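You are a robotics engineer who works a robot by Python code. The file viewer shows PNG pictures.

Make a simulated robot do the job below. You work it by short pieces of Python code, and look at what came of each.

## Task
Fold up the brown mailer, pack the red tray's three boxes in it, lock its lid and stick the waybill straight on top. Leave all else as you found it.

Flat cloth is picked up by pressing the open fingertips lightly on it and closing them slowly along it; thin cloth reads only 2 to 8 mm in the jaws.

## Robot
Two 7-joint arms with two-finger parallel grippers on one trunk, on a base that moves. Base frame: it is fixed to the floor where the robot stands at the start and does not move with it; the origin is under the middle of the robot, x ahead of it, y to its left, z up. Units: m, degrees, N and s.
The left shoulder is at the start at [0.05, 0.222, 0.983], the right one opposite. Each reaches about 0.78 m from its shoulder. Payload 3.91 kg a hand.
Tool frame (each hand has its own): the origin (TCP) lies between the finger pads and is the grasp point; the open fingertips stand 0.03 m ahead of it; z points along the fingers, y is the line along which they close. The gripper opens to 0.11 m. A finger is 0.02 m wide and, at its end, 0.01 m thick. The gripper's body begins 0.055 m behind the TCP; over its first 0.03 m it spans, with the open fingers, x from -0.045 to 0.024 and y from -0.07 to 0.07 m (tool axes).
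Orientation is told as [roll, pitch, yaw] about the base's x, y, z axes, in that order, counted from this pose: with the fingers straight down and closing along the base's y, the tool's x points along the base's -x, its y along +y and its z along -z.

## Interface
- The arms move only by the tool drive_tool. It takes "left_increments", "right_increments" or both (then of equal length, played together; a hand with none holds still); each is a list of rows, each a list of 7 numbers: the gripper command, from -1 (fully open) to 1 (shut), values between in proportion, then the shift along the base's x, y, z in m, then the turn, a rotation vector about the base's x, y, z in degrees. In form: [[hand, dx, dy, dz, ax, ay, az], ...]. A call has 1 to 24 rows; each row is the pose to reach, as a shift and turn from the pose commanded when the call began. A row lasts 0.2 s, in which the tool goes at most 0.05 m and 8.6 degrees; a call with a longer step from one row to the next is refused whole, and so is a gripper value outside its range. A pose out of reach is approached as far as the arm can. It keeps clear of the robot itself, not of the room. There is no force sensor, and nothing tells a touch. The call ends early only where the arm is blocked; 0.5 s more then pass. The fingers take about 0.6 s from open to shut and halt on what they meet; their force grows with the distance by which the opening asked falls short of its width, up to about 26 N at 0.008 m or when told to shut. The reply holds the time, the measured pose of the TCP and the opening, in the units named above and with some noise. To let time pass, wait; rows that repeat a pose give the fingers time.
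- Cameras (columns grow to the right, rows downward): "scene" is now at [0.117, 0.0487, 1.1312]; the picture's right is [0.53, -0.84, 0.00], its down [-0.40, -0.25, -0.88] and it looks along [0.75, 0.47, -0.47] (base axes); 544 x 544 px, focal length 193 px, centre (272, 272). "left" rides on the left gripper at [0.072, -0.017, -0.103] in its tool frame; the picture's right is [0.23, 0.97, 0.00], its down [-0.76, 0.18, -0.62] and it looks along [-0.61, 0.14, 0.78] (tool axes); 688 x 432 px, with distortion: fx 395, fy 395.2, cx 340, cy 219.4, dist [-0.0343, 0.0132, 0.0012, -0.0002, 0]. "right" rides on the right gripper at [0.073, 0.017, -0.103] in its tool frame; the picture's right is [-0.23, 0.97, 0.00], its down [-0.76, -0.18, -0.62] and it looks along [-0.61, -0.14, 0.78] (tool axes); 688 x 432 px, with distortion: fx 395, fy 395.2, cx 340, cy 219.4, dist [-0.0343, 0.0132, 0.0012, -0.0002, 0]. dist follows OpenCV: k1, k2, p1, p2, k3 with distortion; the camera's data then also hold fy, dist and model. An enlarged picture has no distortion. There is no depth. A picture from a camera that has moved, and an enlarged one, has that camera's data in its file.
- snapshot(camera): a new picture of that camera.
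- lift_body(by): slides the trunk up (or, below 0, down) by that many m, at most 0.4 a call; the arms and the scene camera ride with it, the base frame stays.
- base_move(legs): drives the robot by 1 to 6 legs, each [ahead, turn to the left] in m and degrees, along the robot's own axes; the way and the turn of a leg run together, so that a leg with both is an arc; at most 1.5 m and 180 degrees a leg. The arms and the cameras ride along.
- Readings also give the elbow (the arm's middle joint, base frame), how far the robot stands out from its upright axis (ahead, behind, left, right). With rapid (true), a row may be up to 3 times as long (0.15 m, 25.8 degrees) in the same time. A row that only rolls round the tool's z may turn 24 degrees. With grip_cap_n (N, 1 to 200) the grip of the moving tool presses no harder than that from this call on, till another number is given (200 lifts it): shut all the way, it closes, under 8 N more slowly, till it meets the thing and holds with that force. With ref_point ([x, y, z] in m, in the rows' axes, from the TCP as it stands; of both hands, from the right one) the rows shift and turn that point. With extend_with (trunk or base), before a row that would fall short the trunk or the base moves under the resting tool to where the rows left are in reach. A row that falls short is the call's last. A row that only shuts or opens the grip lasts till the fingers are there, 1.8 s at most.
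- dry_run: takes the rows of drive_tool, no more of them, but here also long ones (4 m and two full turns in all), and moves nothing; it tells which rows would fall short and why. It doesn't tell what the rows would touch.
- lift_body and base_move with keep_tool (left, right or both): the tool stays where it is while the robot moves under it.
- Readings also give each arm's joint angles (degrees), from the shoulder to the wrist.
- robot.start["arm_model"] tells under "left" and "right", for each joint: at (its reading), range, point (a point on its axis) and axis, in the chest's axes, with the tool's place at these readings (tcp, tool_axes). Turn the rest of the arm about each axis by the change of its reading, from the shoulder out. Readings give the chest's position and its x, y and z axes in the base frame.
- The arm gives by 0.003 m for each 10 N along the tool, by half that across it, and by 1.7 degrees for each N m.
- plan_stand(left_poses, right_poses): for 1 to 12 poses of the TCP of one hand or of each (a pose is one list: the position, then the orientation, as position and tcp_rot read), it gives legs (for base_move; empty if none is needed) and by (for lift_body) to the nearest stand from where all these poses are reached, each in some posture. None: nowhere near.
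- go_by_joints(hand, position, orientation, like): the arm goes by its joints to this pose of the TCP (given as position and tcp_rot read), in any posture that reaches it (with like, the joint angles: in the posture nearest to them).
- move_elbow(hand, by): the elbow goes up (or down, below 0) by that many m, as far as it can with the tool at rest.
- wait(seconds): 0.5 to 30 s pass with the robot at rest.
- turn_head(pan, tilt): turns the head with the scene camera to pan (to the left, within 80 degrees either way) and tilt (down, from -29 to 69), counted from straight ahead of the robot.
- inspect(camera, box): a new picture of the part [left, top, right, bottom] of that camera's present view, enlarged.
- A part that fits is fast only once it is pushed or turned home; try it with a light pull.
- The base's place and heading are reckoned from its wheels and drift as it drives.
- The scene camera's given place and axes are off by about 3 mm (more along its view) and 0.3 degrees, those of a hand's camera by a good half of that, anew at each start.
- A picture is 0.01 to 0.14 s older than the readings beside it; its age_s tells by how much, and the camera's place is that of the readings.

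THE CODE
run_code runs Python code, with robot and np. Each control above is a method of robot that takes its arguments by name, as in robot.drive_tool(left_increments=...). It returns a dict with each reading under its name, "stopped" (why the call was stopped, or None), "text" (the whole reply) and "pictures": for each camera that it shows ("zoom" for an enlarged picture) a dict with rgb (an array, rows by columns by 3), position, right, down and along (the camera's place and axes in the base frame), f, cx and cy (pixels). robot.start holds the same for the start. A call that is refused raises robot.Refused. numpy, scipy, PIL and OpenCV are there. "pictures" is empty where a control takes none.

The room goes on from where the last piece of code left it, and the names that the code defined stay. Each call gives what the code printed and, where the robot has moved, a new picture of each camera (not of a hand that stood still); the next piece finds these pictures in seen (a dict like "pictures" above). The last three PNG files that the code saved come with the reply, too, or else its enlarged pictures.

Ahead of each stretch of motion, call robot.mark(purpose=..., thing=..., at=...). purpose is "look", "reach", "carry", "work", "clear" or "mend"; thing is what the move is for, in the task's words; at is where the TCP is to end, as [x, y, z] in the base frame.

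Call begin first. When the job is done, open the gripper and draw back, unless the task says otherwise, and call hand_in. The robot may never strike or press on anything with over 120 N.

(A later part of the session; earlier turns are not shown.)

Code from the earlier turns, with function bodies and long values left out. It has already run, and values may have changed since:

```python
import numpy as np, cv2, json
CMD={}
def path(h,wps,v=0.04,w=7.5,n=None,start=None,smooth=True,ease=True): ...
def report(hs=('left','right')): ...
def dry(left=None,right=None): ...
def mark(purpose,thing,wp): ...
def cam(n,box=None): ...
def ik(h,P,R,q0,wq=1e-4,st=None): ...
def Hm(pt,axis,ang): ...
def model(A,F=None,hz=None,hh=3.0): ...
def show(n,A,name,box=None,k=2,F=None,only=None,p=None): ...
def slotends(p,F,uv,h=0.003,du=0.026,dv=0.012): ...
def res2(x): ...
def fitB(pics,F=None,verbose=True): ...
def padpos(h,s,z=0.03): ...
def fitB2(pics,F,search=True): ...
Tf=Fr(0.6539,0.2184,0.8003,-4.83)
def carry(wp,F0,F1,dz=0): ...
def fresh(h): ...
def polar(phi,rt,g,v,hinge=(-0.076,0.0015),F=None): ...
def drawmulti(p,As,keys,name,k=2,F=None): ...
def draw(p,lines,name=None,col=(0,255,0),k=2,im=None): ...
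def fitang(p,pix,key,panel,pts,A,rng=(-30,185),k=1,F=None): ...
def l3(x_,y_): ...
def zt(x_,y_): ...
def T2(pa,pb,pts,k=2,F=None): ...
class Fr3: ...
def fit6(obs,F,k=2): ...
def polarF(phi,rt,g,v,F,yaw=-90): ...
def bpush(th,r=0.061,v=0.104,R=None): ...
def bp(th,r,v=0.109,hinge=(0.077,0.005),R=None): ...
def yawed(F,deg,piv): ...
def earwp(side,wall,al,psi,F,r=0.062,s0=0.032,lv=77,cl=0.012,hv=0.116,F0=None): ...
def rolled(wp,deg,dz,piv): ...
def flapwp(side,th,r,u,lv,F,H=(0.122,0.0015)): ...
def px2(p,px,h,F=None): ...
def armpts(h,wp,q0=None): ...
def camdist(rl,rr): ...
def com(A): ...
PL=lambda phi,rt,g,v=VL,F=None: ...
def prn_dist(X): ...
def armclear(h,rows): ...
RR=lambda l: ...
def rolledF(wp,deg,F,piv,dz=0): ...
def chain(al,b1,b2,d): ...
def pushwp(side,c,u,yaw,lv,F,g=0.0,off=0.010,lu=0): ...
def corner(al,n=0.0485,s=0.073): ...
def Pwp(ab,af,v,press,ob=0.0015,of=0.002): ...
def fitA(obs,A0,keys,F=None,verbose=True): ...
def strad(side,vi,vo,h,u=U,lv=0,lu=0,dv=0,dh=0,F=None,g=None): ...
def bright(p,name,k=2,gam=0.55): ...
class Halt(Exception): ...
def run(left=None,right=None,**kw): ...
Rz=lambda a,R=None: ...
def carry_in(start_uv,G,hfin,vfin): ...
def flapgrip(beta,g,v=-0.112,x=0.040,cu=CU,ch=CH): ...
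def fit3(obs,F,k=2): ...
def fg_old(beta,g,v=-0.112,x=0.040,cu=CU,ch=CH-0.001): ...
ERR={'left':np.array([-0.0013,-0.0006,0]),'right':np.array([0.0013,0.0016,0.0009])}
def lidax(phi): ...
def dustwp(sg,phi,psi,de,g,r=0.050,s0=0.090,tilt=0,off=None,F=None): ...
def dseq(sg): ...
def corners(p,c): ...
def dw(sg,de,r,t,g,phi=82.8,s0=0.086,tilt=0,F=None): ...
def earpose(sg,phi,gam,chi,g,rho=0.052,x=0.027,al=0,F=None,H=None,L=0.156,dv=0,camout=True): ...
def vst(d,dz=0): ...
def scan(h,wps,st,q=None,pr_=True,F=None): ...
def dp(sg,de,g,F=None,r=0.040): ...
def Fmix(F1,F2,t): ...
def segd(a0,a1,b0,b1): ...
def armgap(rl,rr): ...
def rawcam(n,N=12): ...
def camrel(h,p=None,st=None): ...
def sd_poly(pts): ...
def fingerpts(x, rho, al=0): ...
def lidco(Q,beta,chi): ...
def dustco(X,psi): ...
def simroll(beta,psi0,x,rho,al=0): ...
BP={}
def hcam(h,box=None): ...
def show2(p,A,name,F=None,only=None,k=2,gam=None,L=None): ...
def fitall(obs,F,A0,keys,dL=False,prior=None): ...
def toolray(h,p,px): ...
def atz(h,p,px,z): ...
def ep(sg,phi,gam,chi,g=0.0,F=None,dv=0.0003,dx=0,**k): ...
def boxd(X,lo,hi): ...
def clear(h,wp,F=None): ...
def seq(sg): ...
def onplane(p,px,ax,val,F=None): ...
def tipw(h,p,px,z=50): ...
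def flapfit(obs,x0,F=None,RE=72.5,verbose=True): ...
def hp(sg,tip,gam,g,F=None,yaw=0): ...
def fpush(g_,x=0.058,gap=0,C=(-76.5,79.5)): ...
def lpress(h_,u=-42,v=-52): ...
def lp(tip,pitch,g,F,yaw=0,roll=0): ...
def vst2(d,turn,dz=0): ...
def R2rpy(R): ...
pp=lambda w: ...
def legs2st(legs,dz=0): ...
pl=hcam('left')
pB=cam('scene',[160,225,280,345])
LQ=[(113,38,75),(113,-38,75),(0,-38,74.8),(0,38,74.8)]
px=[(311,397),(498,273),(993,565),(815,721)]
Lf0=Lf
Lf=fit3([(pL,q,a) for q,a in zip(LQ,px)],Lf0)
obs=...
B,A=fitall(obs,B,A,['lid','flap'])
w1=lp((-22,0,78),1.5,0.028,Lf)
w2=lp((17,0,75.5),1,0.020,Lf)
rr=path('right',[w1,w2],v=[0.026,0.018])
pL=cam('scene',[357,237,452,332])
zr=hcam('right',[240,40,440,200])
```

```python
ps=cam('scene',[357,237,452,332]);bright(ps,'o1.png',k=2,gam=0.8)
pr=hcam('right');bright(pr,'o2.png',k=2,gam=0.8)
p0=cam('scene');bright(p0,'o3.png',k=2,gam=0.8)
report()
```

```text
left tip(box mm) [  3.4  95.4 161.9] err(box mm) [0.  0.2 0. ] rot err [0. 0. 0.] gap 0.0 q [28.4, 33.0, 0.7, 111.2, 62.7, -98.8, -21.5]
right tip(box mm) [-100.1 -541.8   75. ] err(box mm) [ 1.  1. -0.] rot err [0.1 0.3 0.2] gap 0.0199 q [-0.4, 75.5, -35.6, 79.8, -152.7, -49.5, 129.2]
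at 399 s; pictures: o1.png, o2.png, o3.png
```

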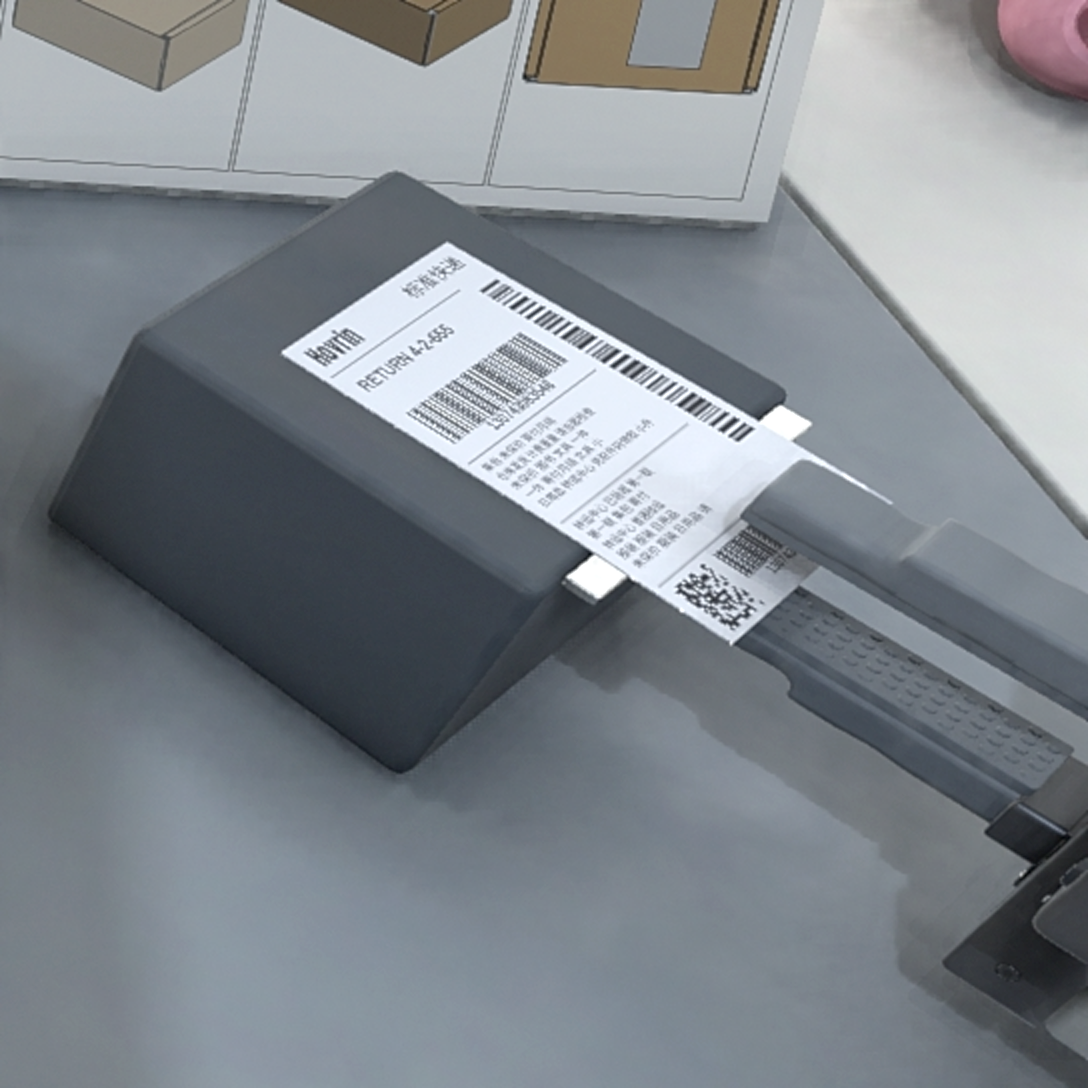

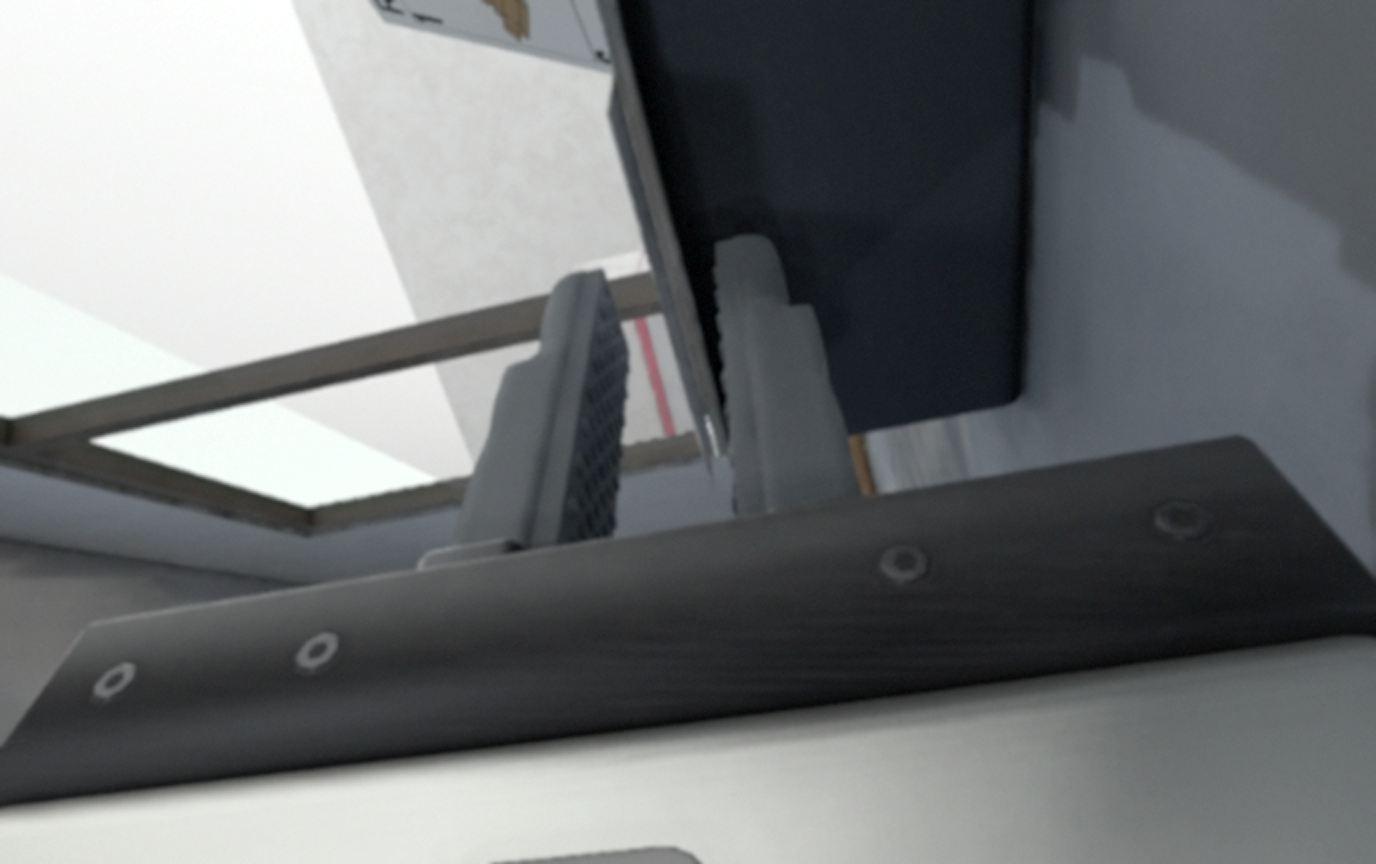

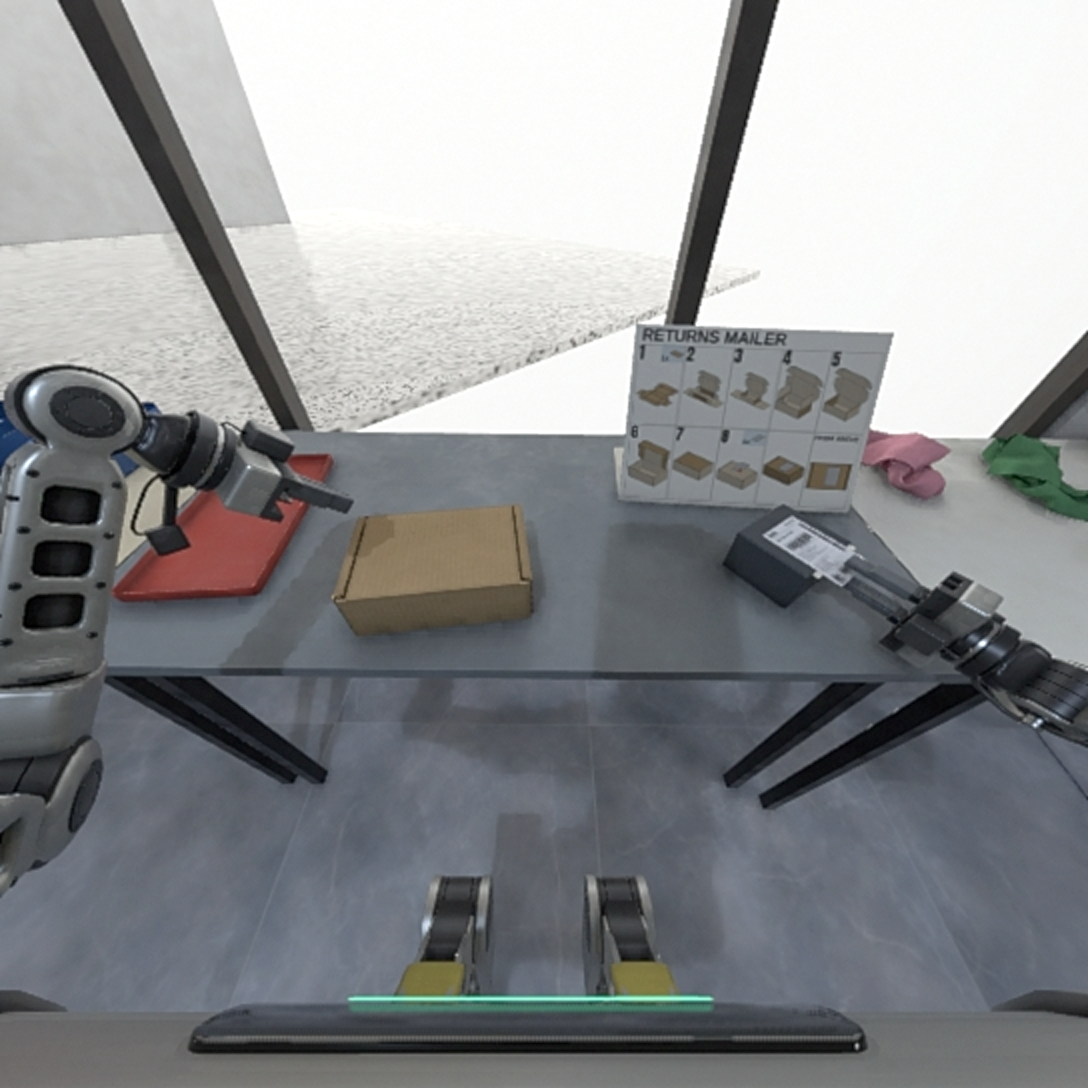

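```python
w0=lp((17,0,75.5),1,0.0,Lf)
mark('reach','waybill',w0)
c=CMD['right']
run(right=[(c[0],c[1],0.0)]*3)
report(('right',))
ps=cam('scene',[357,237,452,332]);bright(ps,'o1.png',k=2,gam=0.8)
pr=hcam('right');bright(pr,'o2.png',k=2,gam=0.8)
```

```text
left tip(box mm) [  3.4  95.7 161.9] err(box mm) [-0.1  0.5  0. ] rot err [0. 0. 0.] gap 0.0 q [28.4, 33.0, 0.7, 111.2, 62.7, -98.8, -21.6]
right tip(box mm) [ -99.3 -541.1   74.4] err(box mm) [ 1.8  1.7 -0.7] rot err [ 0.  -0.1  0.3] gap 0.0003 q [-0.4, 75.4, -35.5, 79.7, -152.7, -49.7, 129.1]
right tip(box mm) [ -99.3 -541.1   74.4] err(box mm) [ 1.8  1.7 -0.7] rot err [ 0.  -0.1  0.3] gap 0.0003 q [-0.4, 75.4, -35.5, 79.7, -152.7, -49.7, 129.1]
at 400 s; pictures: scene, right, o1.png, o2.png
```

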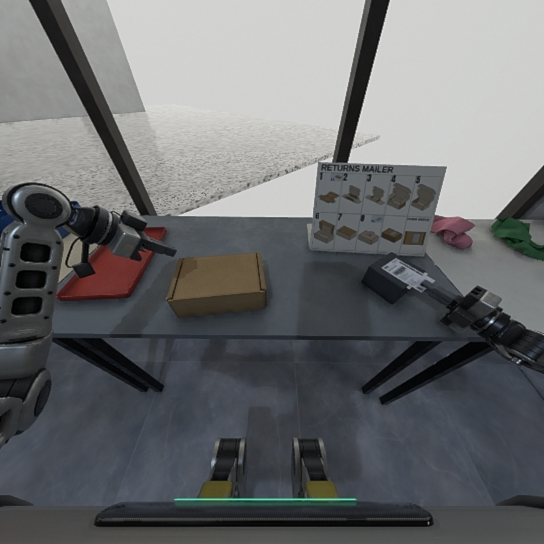

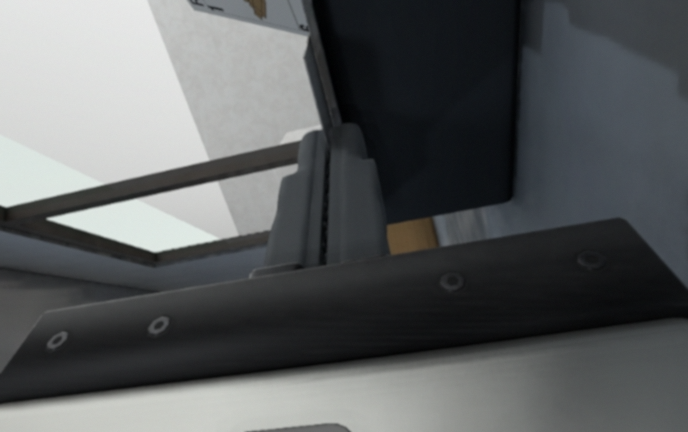

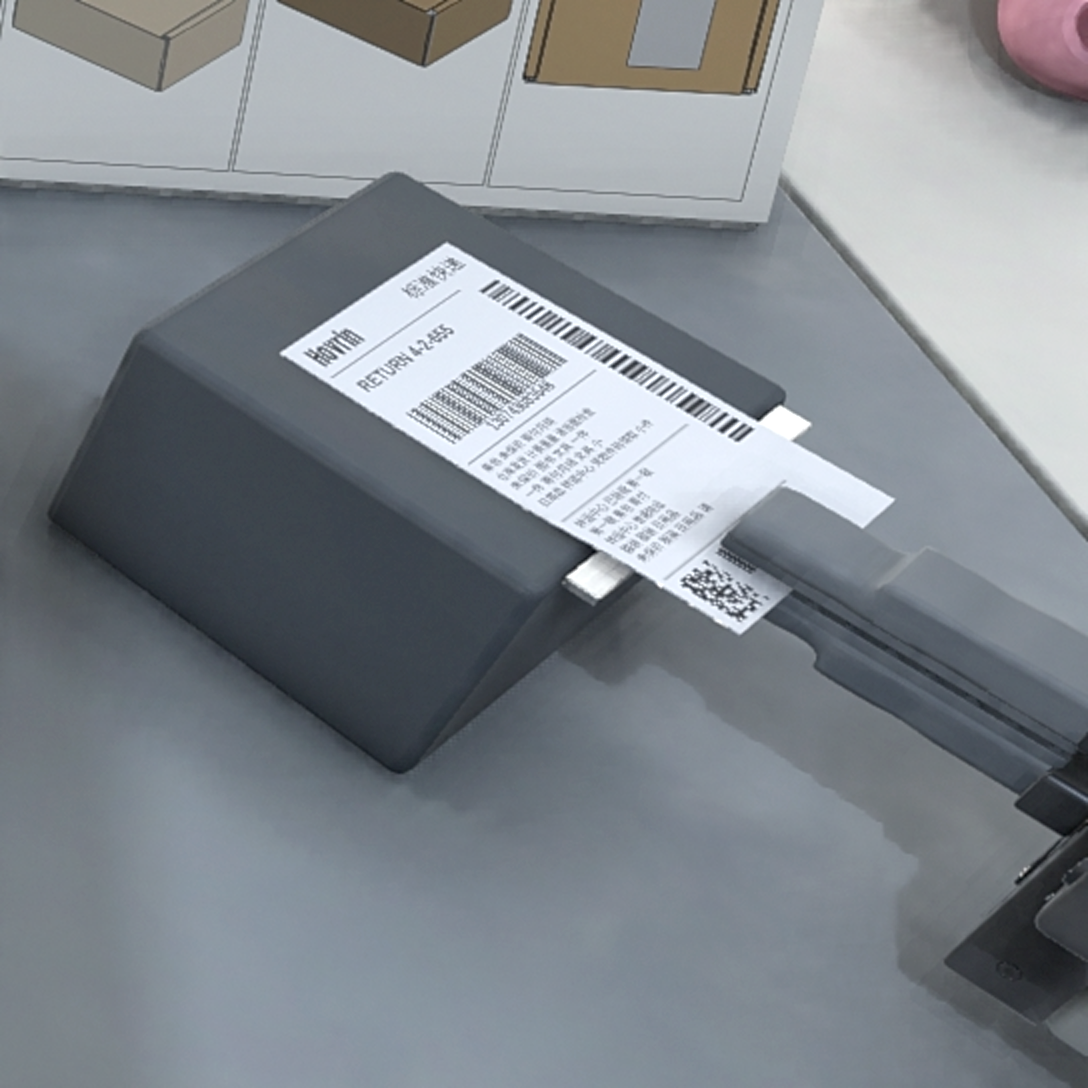

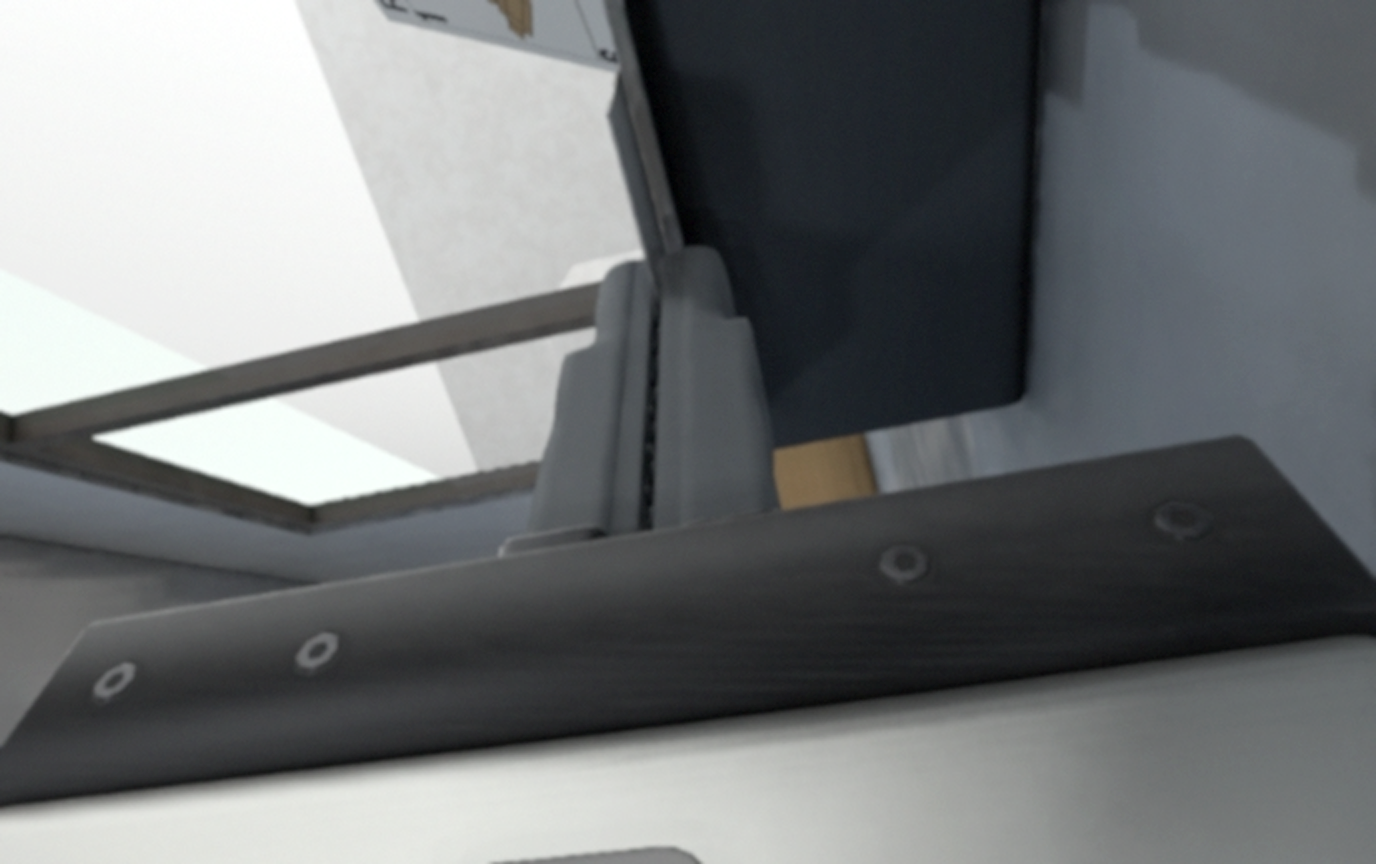

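```python
p1=cam('scene',[356,208,430,252]);bright(p1,'o1.png',k=2,gam=0.9)
p2=cam('scene',[358,212,386,250]);bright(p2,'o2.png',k=2,gam=0.9)
print(p1['rgb'].shape,p2['rgb'].shape)
```

```text
(544, 544, 3) (544, 544, 3)
at 400 s; pictures: o1.png, o2.png
```

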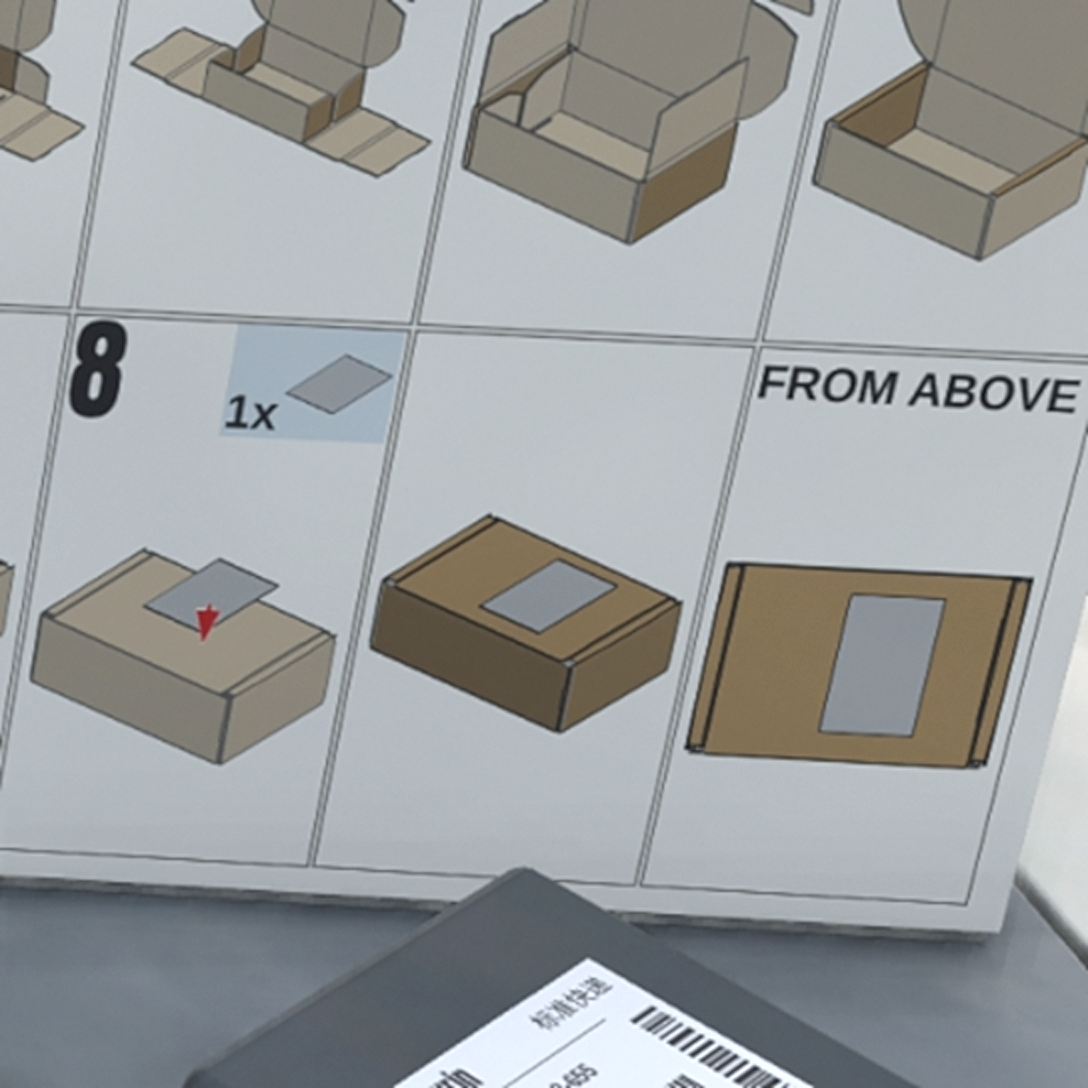

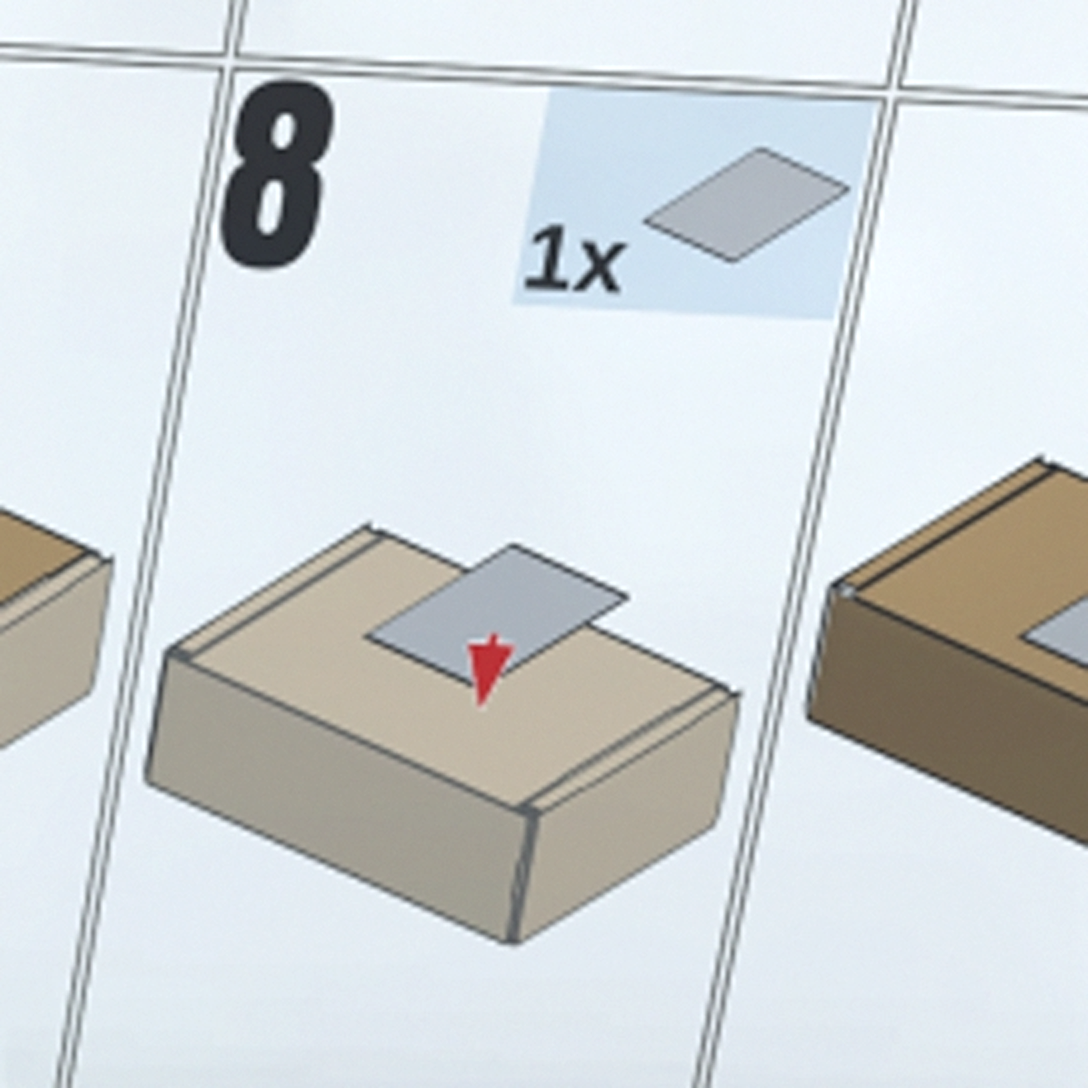

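```python
w1=lp((16,0,90),2,0.0,Lf)
mark('carry','waybill',w1)
run(right=path('right',[w1],v=0.005))
report(('right',))
ps=cam('scene',[357,237,452,332]);bright(ps,'o1.png',k=2,gam=0.8)
pr=hcam('right');bright(pr,'o2.png',k=2,gam=0.8)
```

```text
left tip(box mm) [  3.6  95.5 161.9] err(box mm) [0.1 0.3 0. ] rot err [0. 0. 0.] gap 0.0 q [28.4, 33.0, 0.7, 111.2, 62.7, -98.8, -21.6]
right tip(box mm) [-101.2 -543.8   88.1] err(box mm) [ 0.8 -0.6 -1.5] rot err [ 0.1 -0.   0.2] gap 0.0003 q [-1.7, 78.8, -34.9, 82.4, -150.4, -48.6, 129.0]
right tip(box mm) [-101.2 -543.8   88.1] err(box mm) [ 0.8 -0.6 -1.5] rot err [ 0.1 -0.   0.2] gap 0.0003 q [-1.7, 78.8, -34.9, 82.4, -150.4, -48.6, 129.0]
at 401 s; pictures: scene, right, o1.png, o2.png
```

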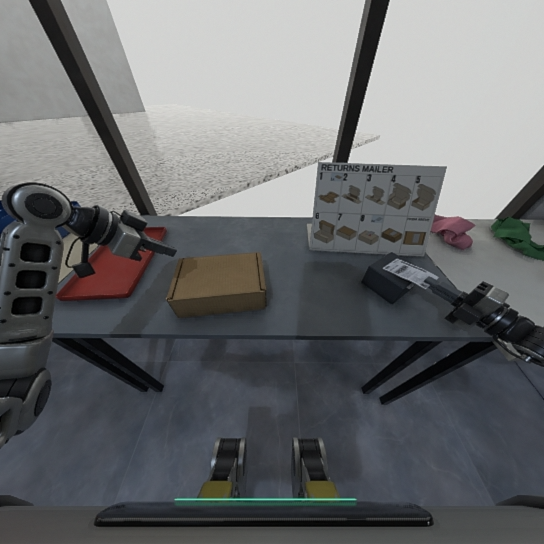

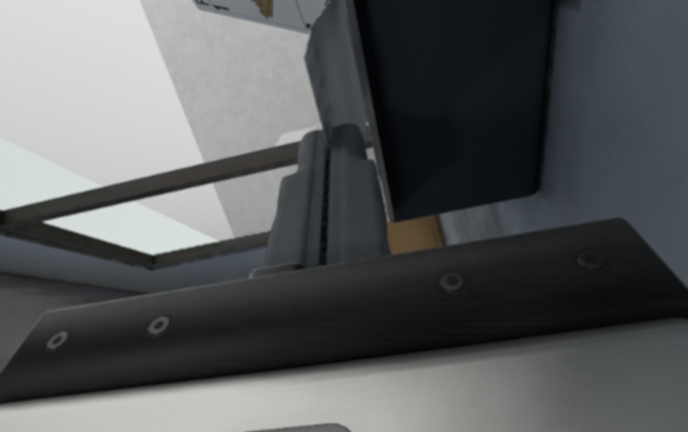

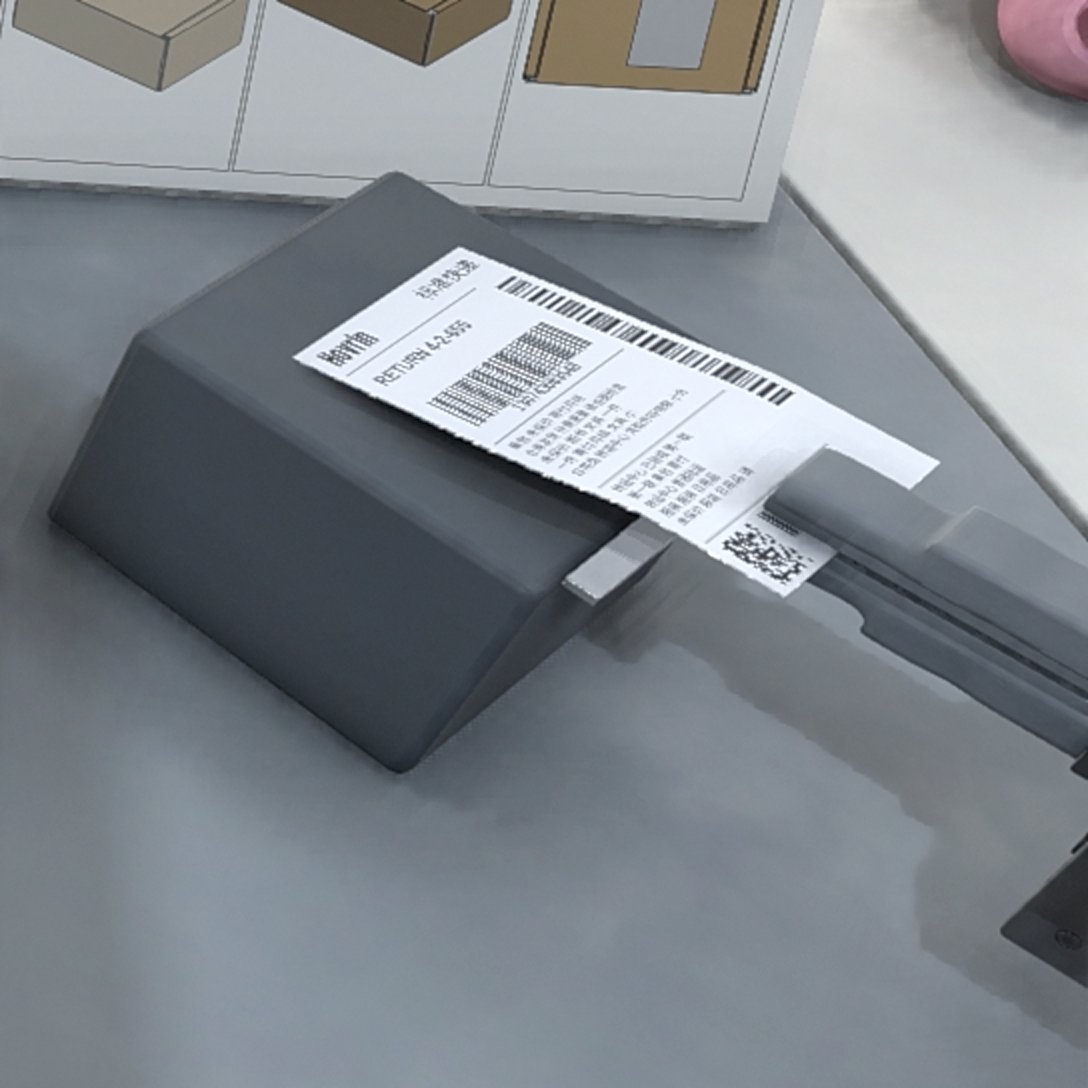

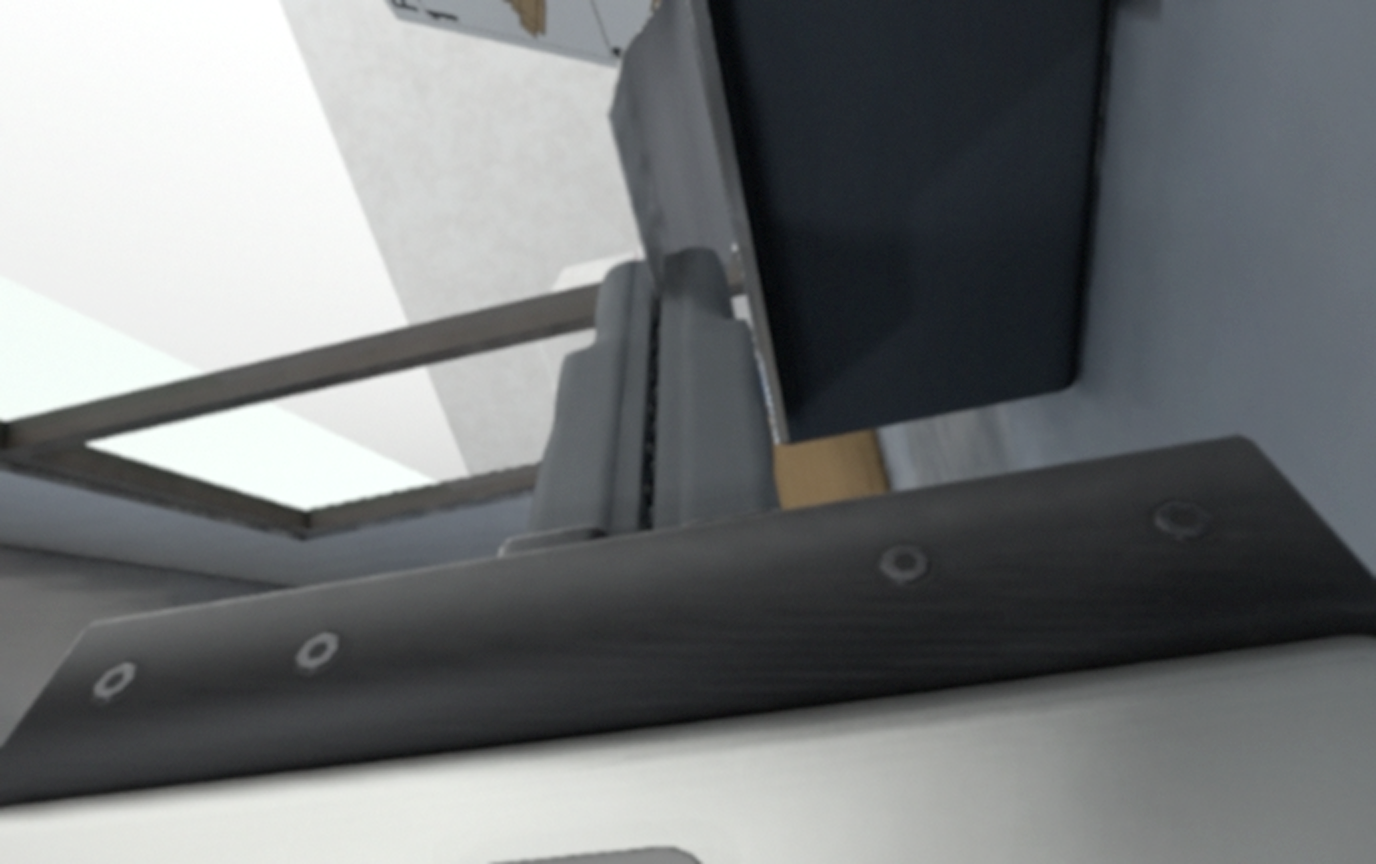

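```python
wps=[lp((10,4,140),2,0,Lf),lp((-95,-300,175),2,0,B,yaw=13),lp((-48,-20,165),2,0,B)]
rr=path('right',wps,v=[0.018,0.035,0.035],w=5)
print(len(rr),[clear('right',w) for w in wps])
dry(right=rr)
print(armgap([CMD['left']]*len(rr),rr))
```

```text
19 [[538, 97, 441, 81, 112], [296, 132, 204, 116, 166], [99, 125, 60, 106, 161]]
every row is in reach
[752, 750, 748, 736, 711, 676, 634, 589, 545, 504, 470, 437, 403, 369, 336, 302, 269, 237, 206] [ 29.  33.   1. 111.  63. -99. -21.] [ 26.  -4. -73. 102. -56. -76. -23.]
None
at 401 s; pictures: scene
```

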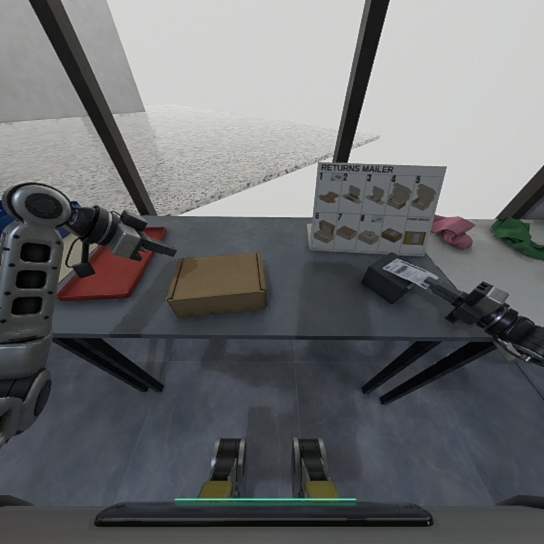

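```python
mark('carry','waybill',wps[-1])
run(right=rr)
report()
ps=cam('scene',[160,205,290,335]);bright(ps,'o1.png',k=2,gam=0.8)
pr=hcam('right');bright(pr,'o2.png',k=2,gam=0.8)
pl=hcam('left');bright(pl,'o3.png',k=2,gam=0.8)
```

```text
left tip(box mm) [  3.5  95.4 162. ] err(box mm) [0.1 0.2 0.1] rot err [0. 0. 0.] gap 0.0 q [28.3, 33.0, 0.7, 111.2, 62.6, -98.7, -21.6]
right tip(box mm) [-49.3 -20.  164.4] err(box mm) [-0.1  0.2 -0.1] rot err [-0.2  0.1  0.3] gap 0.0003 q [23.0, -4.8, -69.8, 102.7, -57.9, -72.8, -25.9]
left tip(box mm) [  3.5  95.4 162. ] err(box mm) [0.1 0.2 0.1] rot err [0. 0. 0.] gap 0.0 q [28.3, 33.0, 0.7, 111.2, 62.6, -98.7, -21.6]
right tip(box mm) [-49.3 -20.  164.4] err(box mm) [-0.1  0.2 -0.1] rot err [-0.2  0.1  0.3] gap 0.0003 q [23.0, -4.8, -69.8, 102.7, -57.9, -72.8, -25.9]
at 405 s; pictures: scene, right, o1.png, o2.png, o3.png
```

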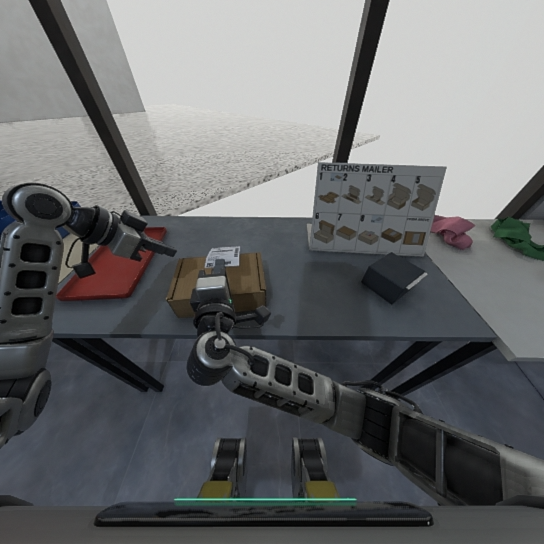

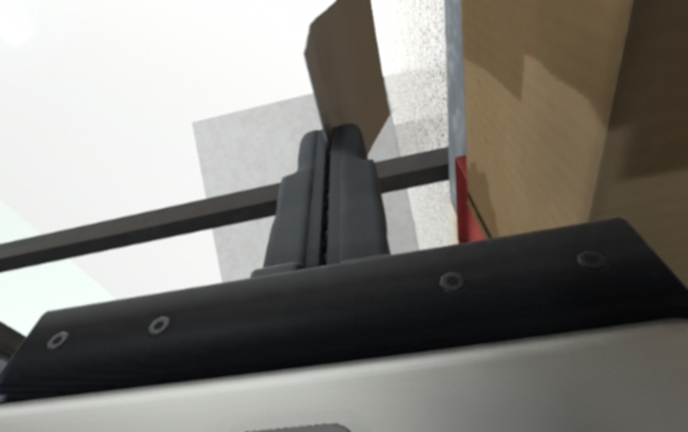

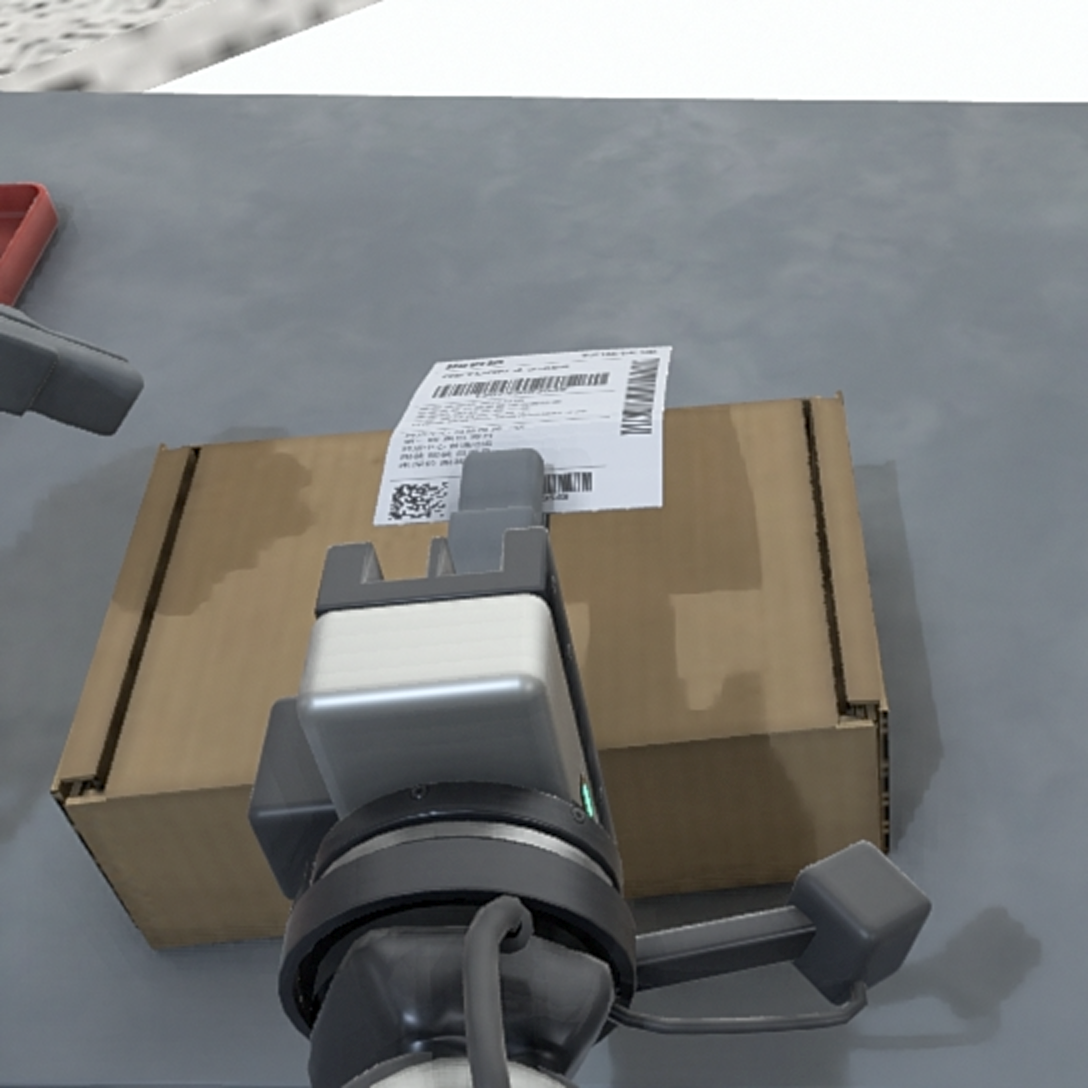

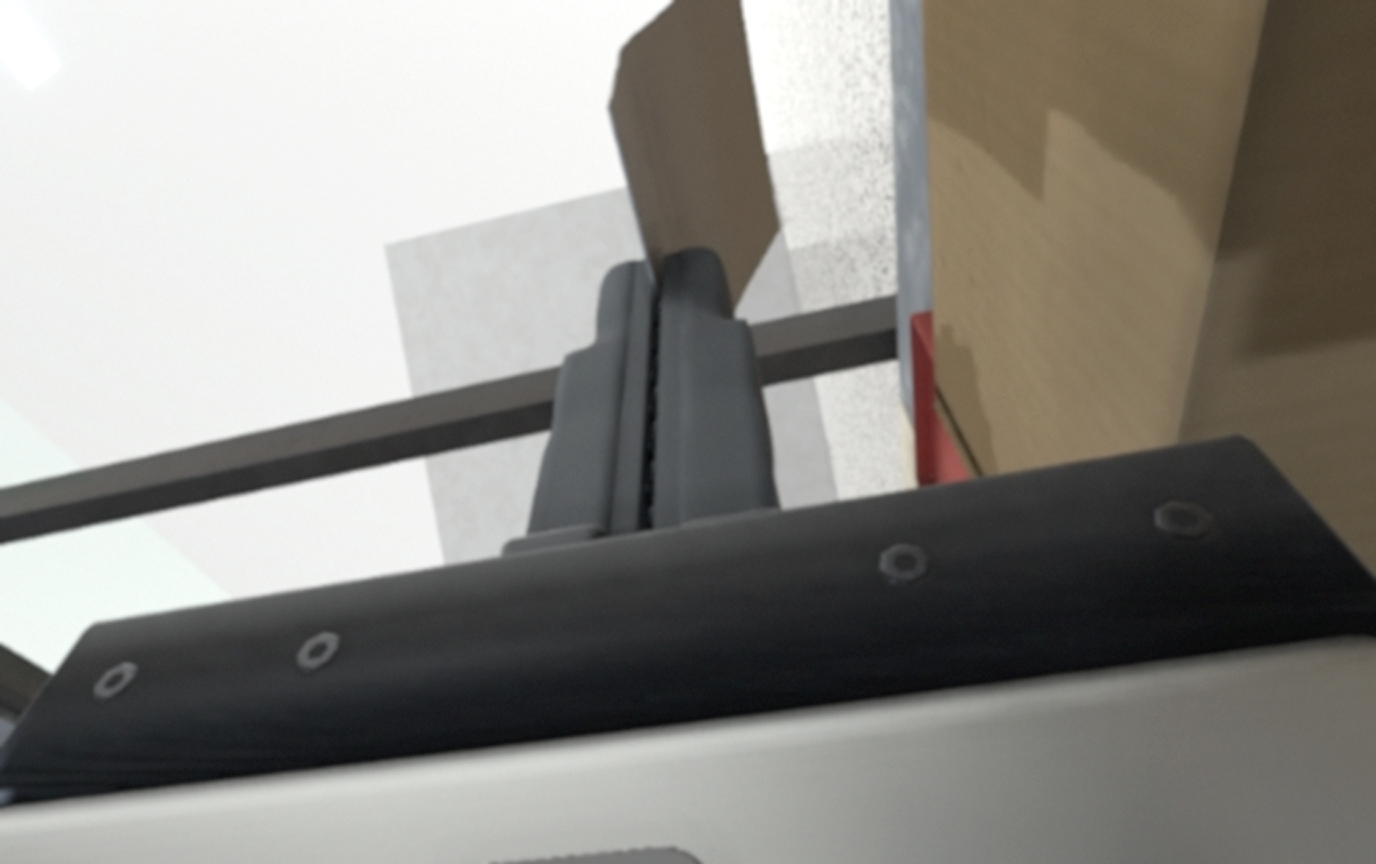

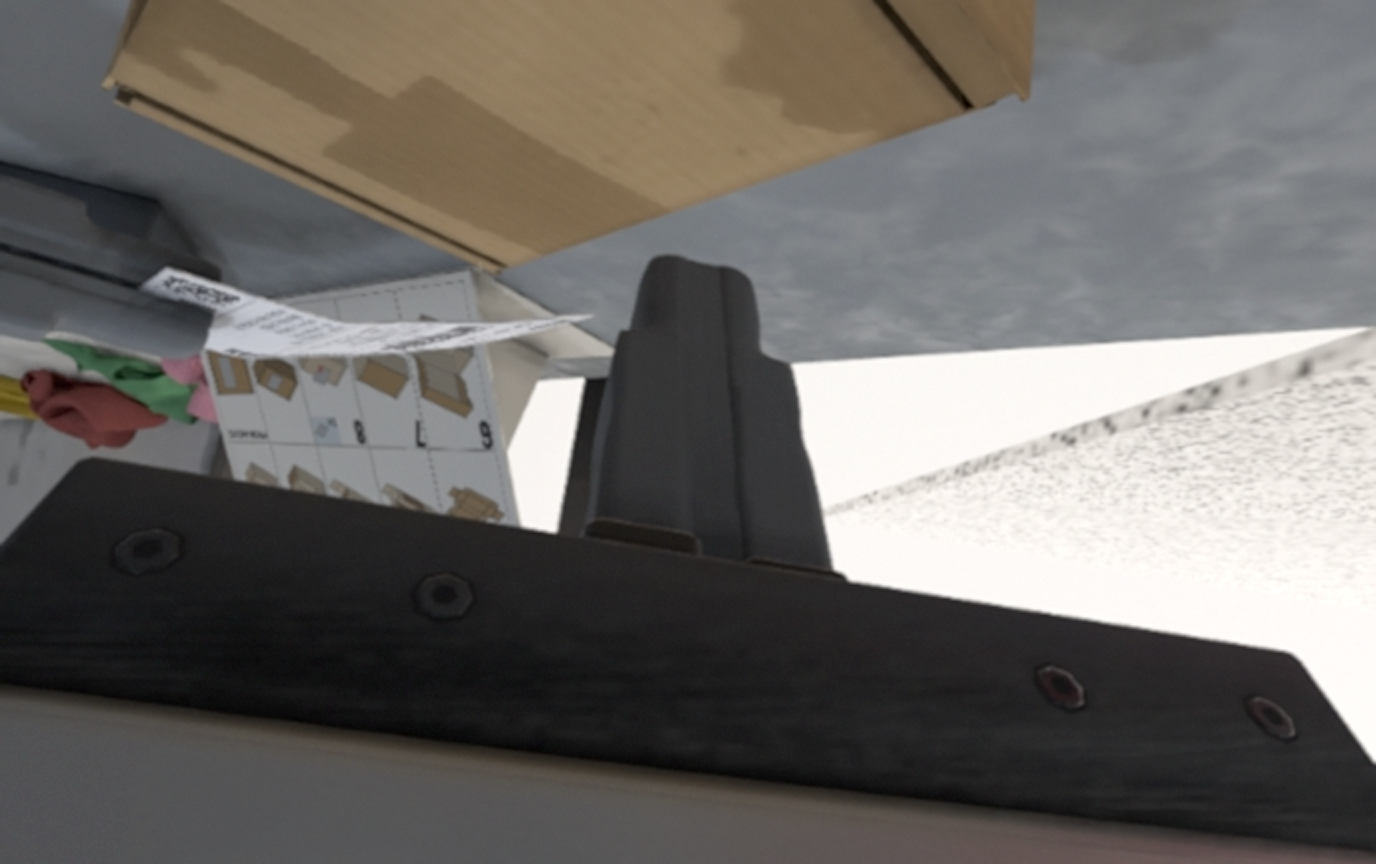

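```python
print('scene-left');T2(ps,pl,{'nl':((374,525),(165,267)),'fl':((436,362),(594,316))})
print('scene-right');T2(ps,pr,{'nr':((663,507),(609,105)),'fl':((436,362),(780,228))})
print('left-right');T2(pl,pr,{'fl':((594,316),(780,228))})
for n,px,h in(('nl',(374,525),0.165),('nr',(663,507),0.165),('fl',(436,362),0.135),('fr',(672,346),0.135)):
    print(n,px2(ps,px,h).round(1))
# box edges
for n,px in (('lid far l',(198,446)),('lid far r',(803,400)),('flap top l',(66,804)),('flap top r',(876,726)),('slot near l',(102,776)),('slot near r',(838,705)),('wall l near',(58,781)),('wall l far',(161,448)),('wall r near',(880,703)),('wall r far',(843,397))):
    print(n,px2(ps,px,0.080).round(1))
pz=cam('scene',[195,238,250,278]);bright(pz,'o1.png',k=2,gam=0.8)
plz=hcam('left',[60,100,310,200]);bright(plz,'o2.png',k=2,gam=0.8)
```

```text
scene-left
nl [-65.8  12.5 164.9] 0.1
fl [ 42.2  11.7 135.5] 0.2
scene-right
nr [-69.  -63.9 165.7] 0.4
fl [ 40.9  10.5 136.8] 0.9
left-right
fl [ 42.9  10.8 136.2] 0.8
nl [-66.   12.4 165. ]
nr [-68.4 -63.5 165. ]
fl [ 42.6  11.8 135. ]
fr [ 41.9 -64.4 135. ]
lid far l [ 76.5 109.5  80. ]
lid far r [  76.1 -107.2   80. ]
flap top l [-81.2 117.5  80. ]
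flap top r [ -81.6 -118.    80. ]
slot near l [-72.  109.5  80. ]
slot near r [ -71.9 -107.3   80. ]
wall l near [-72.3 121.8  80. ]
wall l far [ 77.  122.3  80. ]
wall r near [ -72.7 -120.1   80. ]
wall r far [  76.  -122.1   80. ]
at 405 s; pictures: o1.png, o2.png
```

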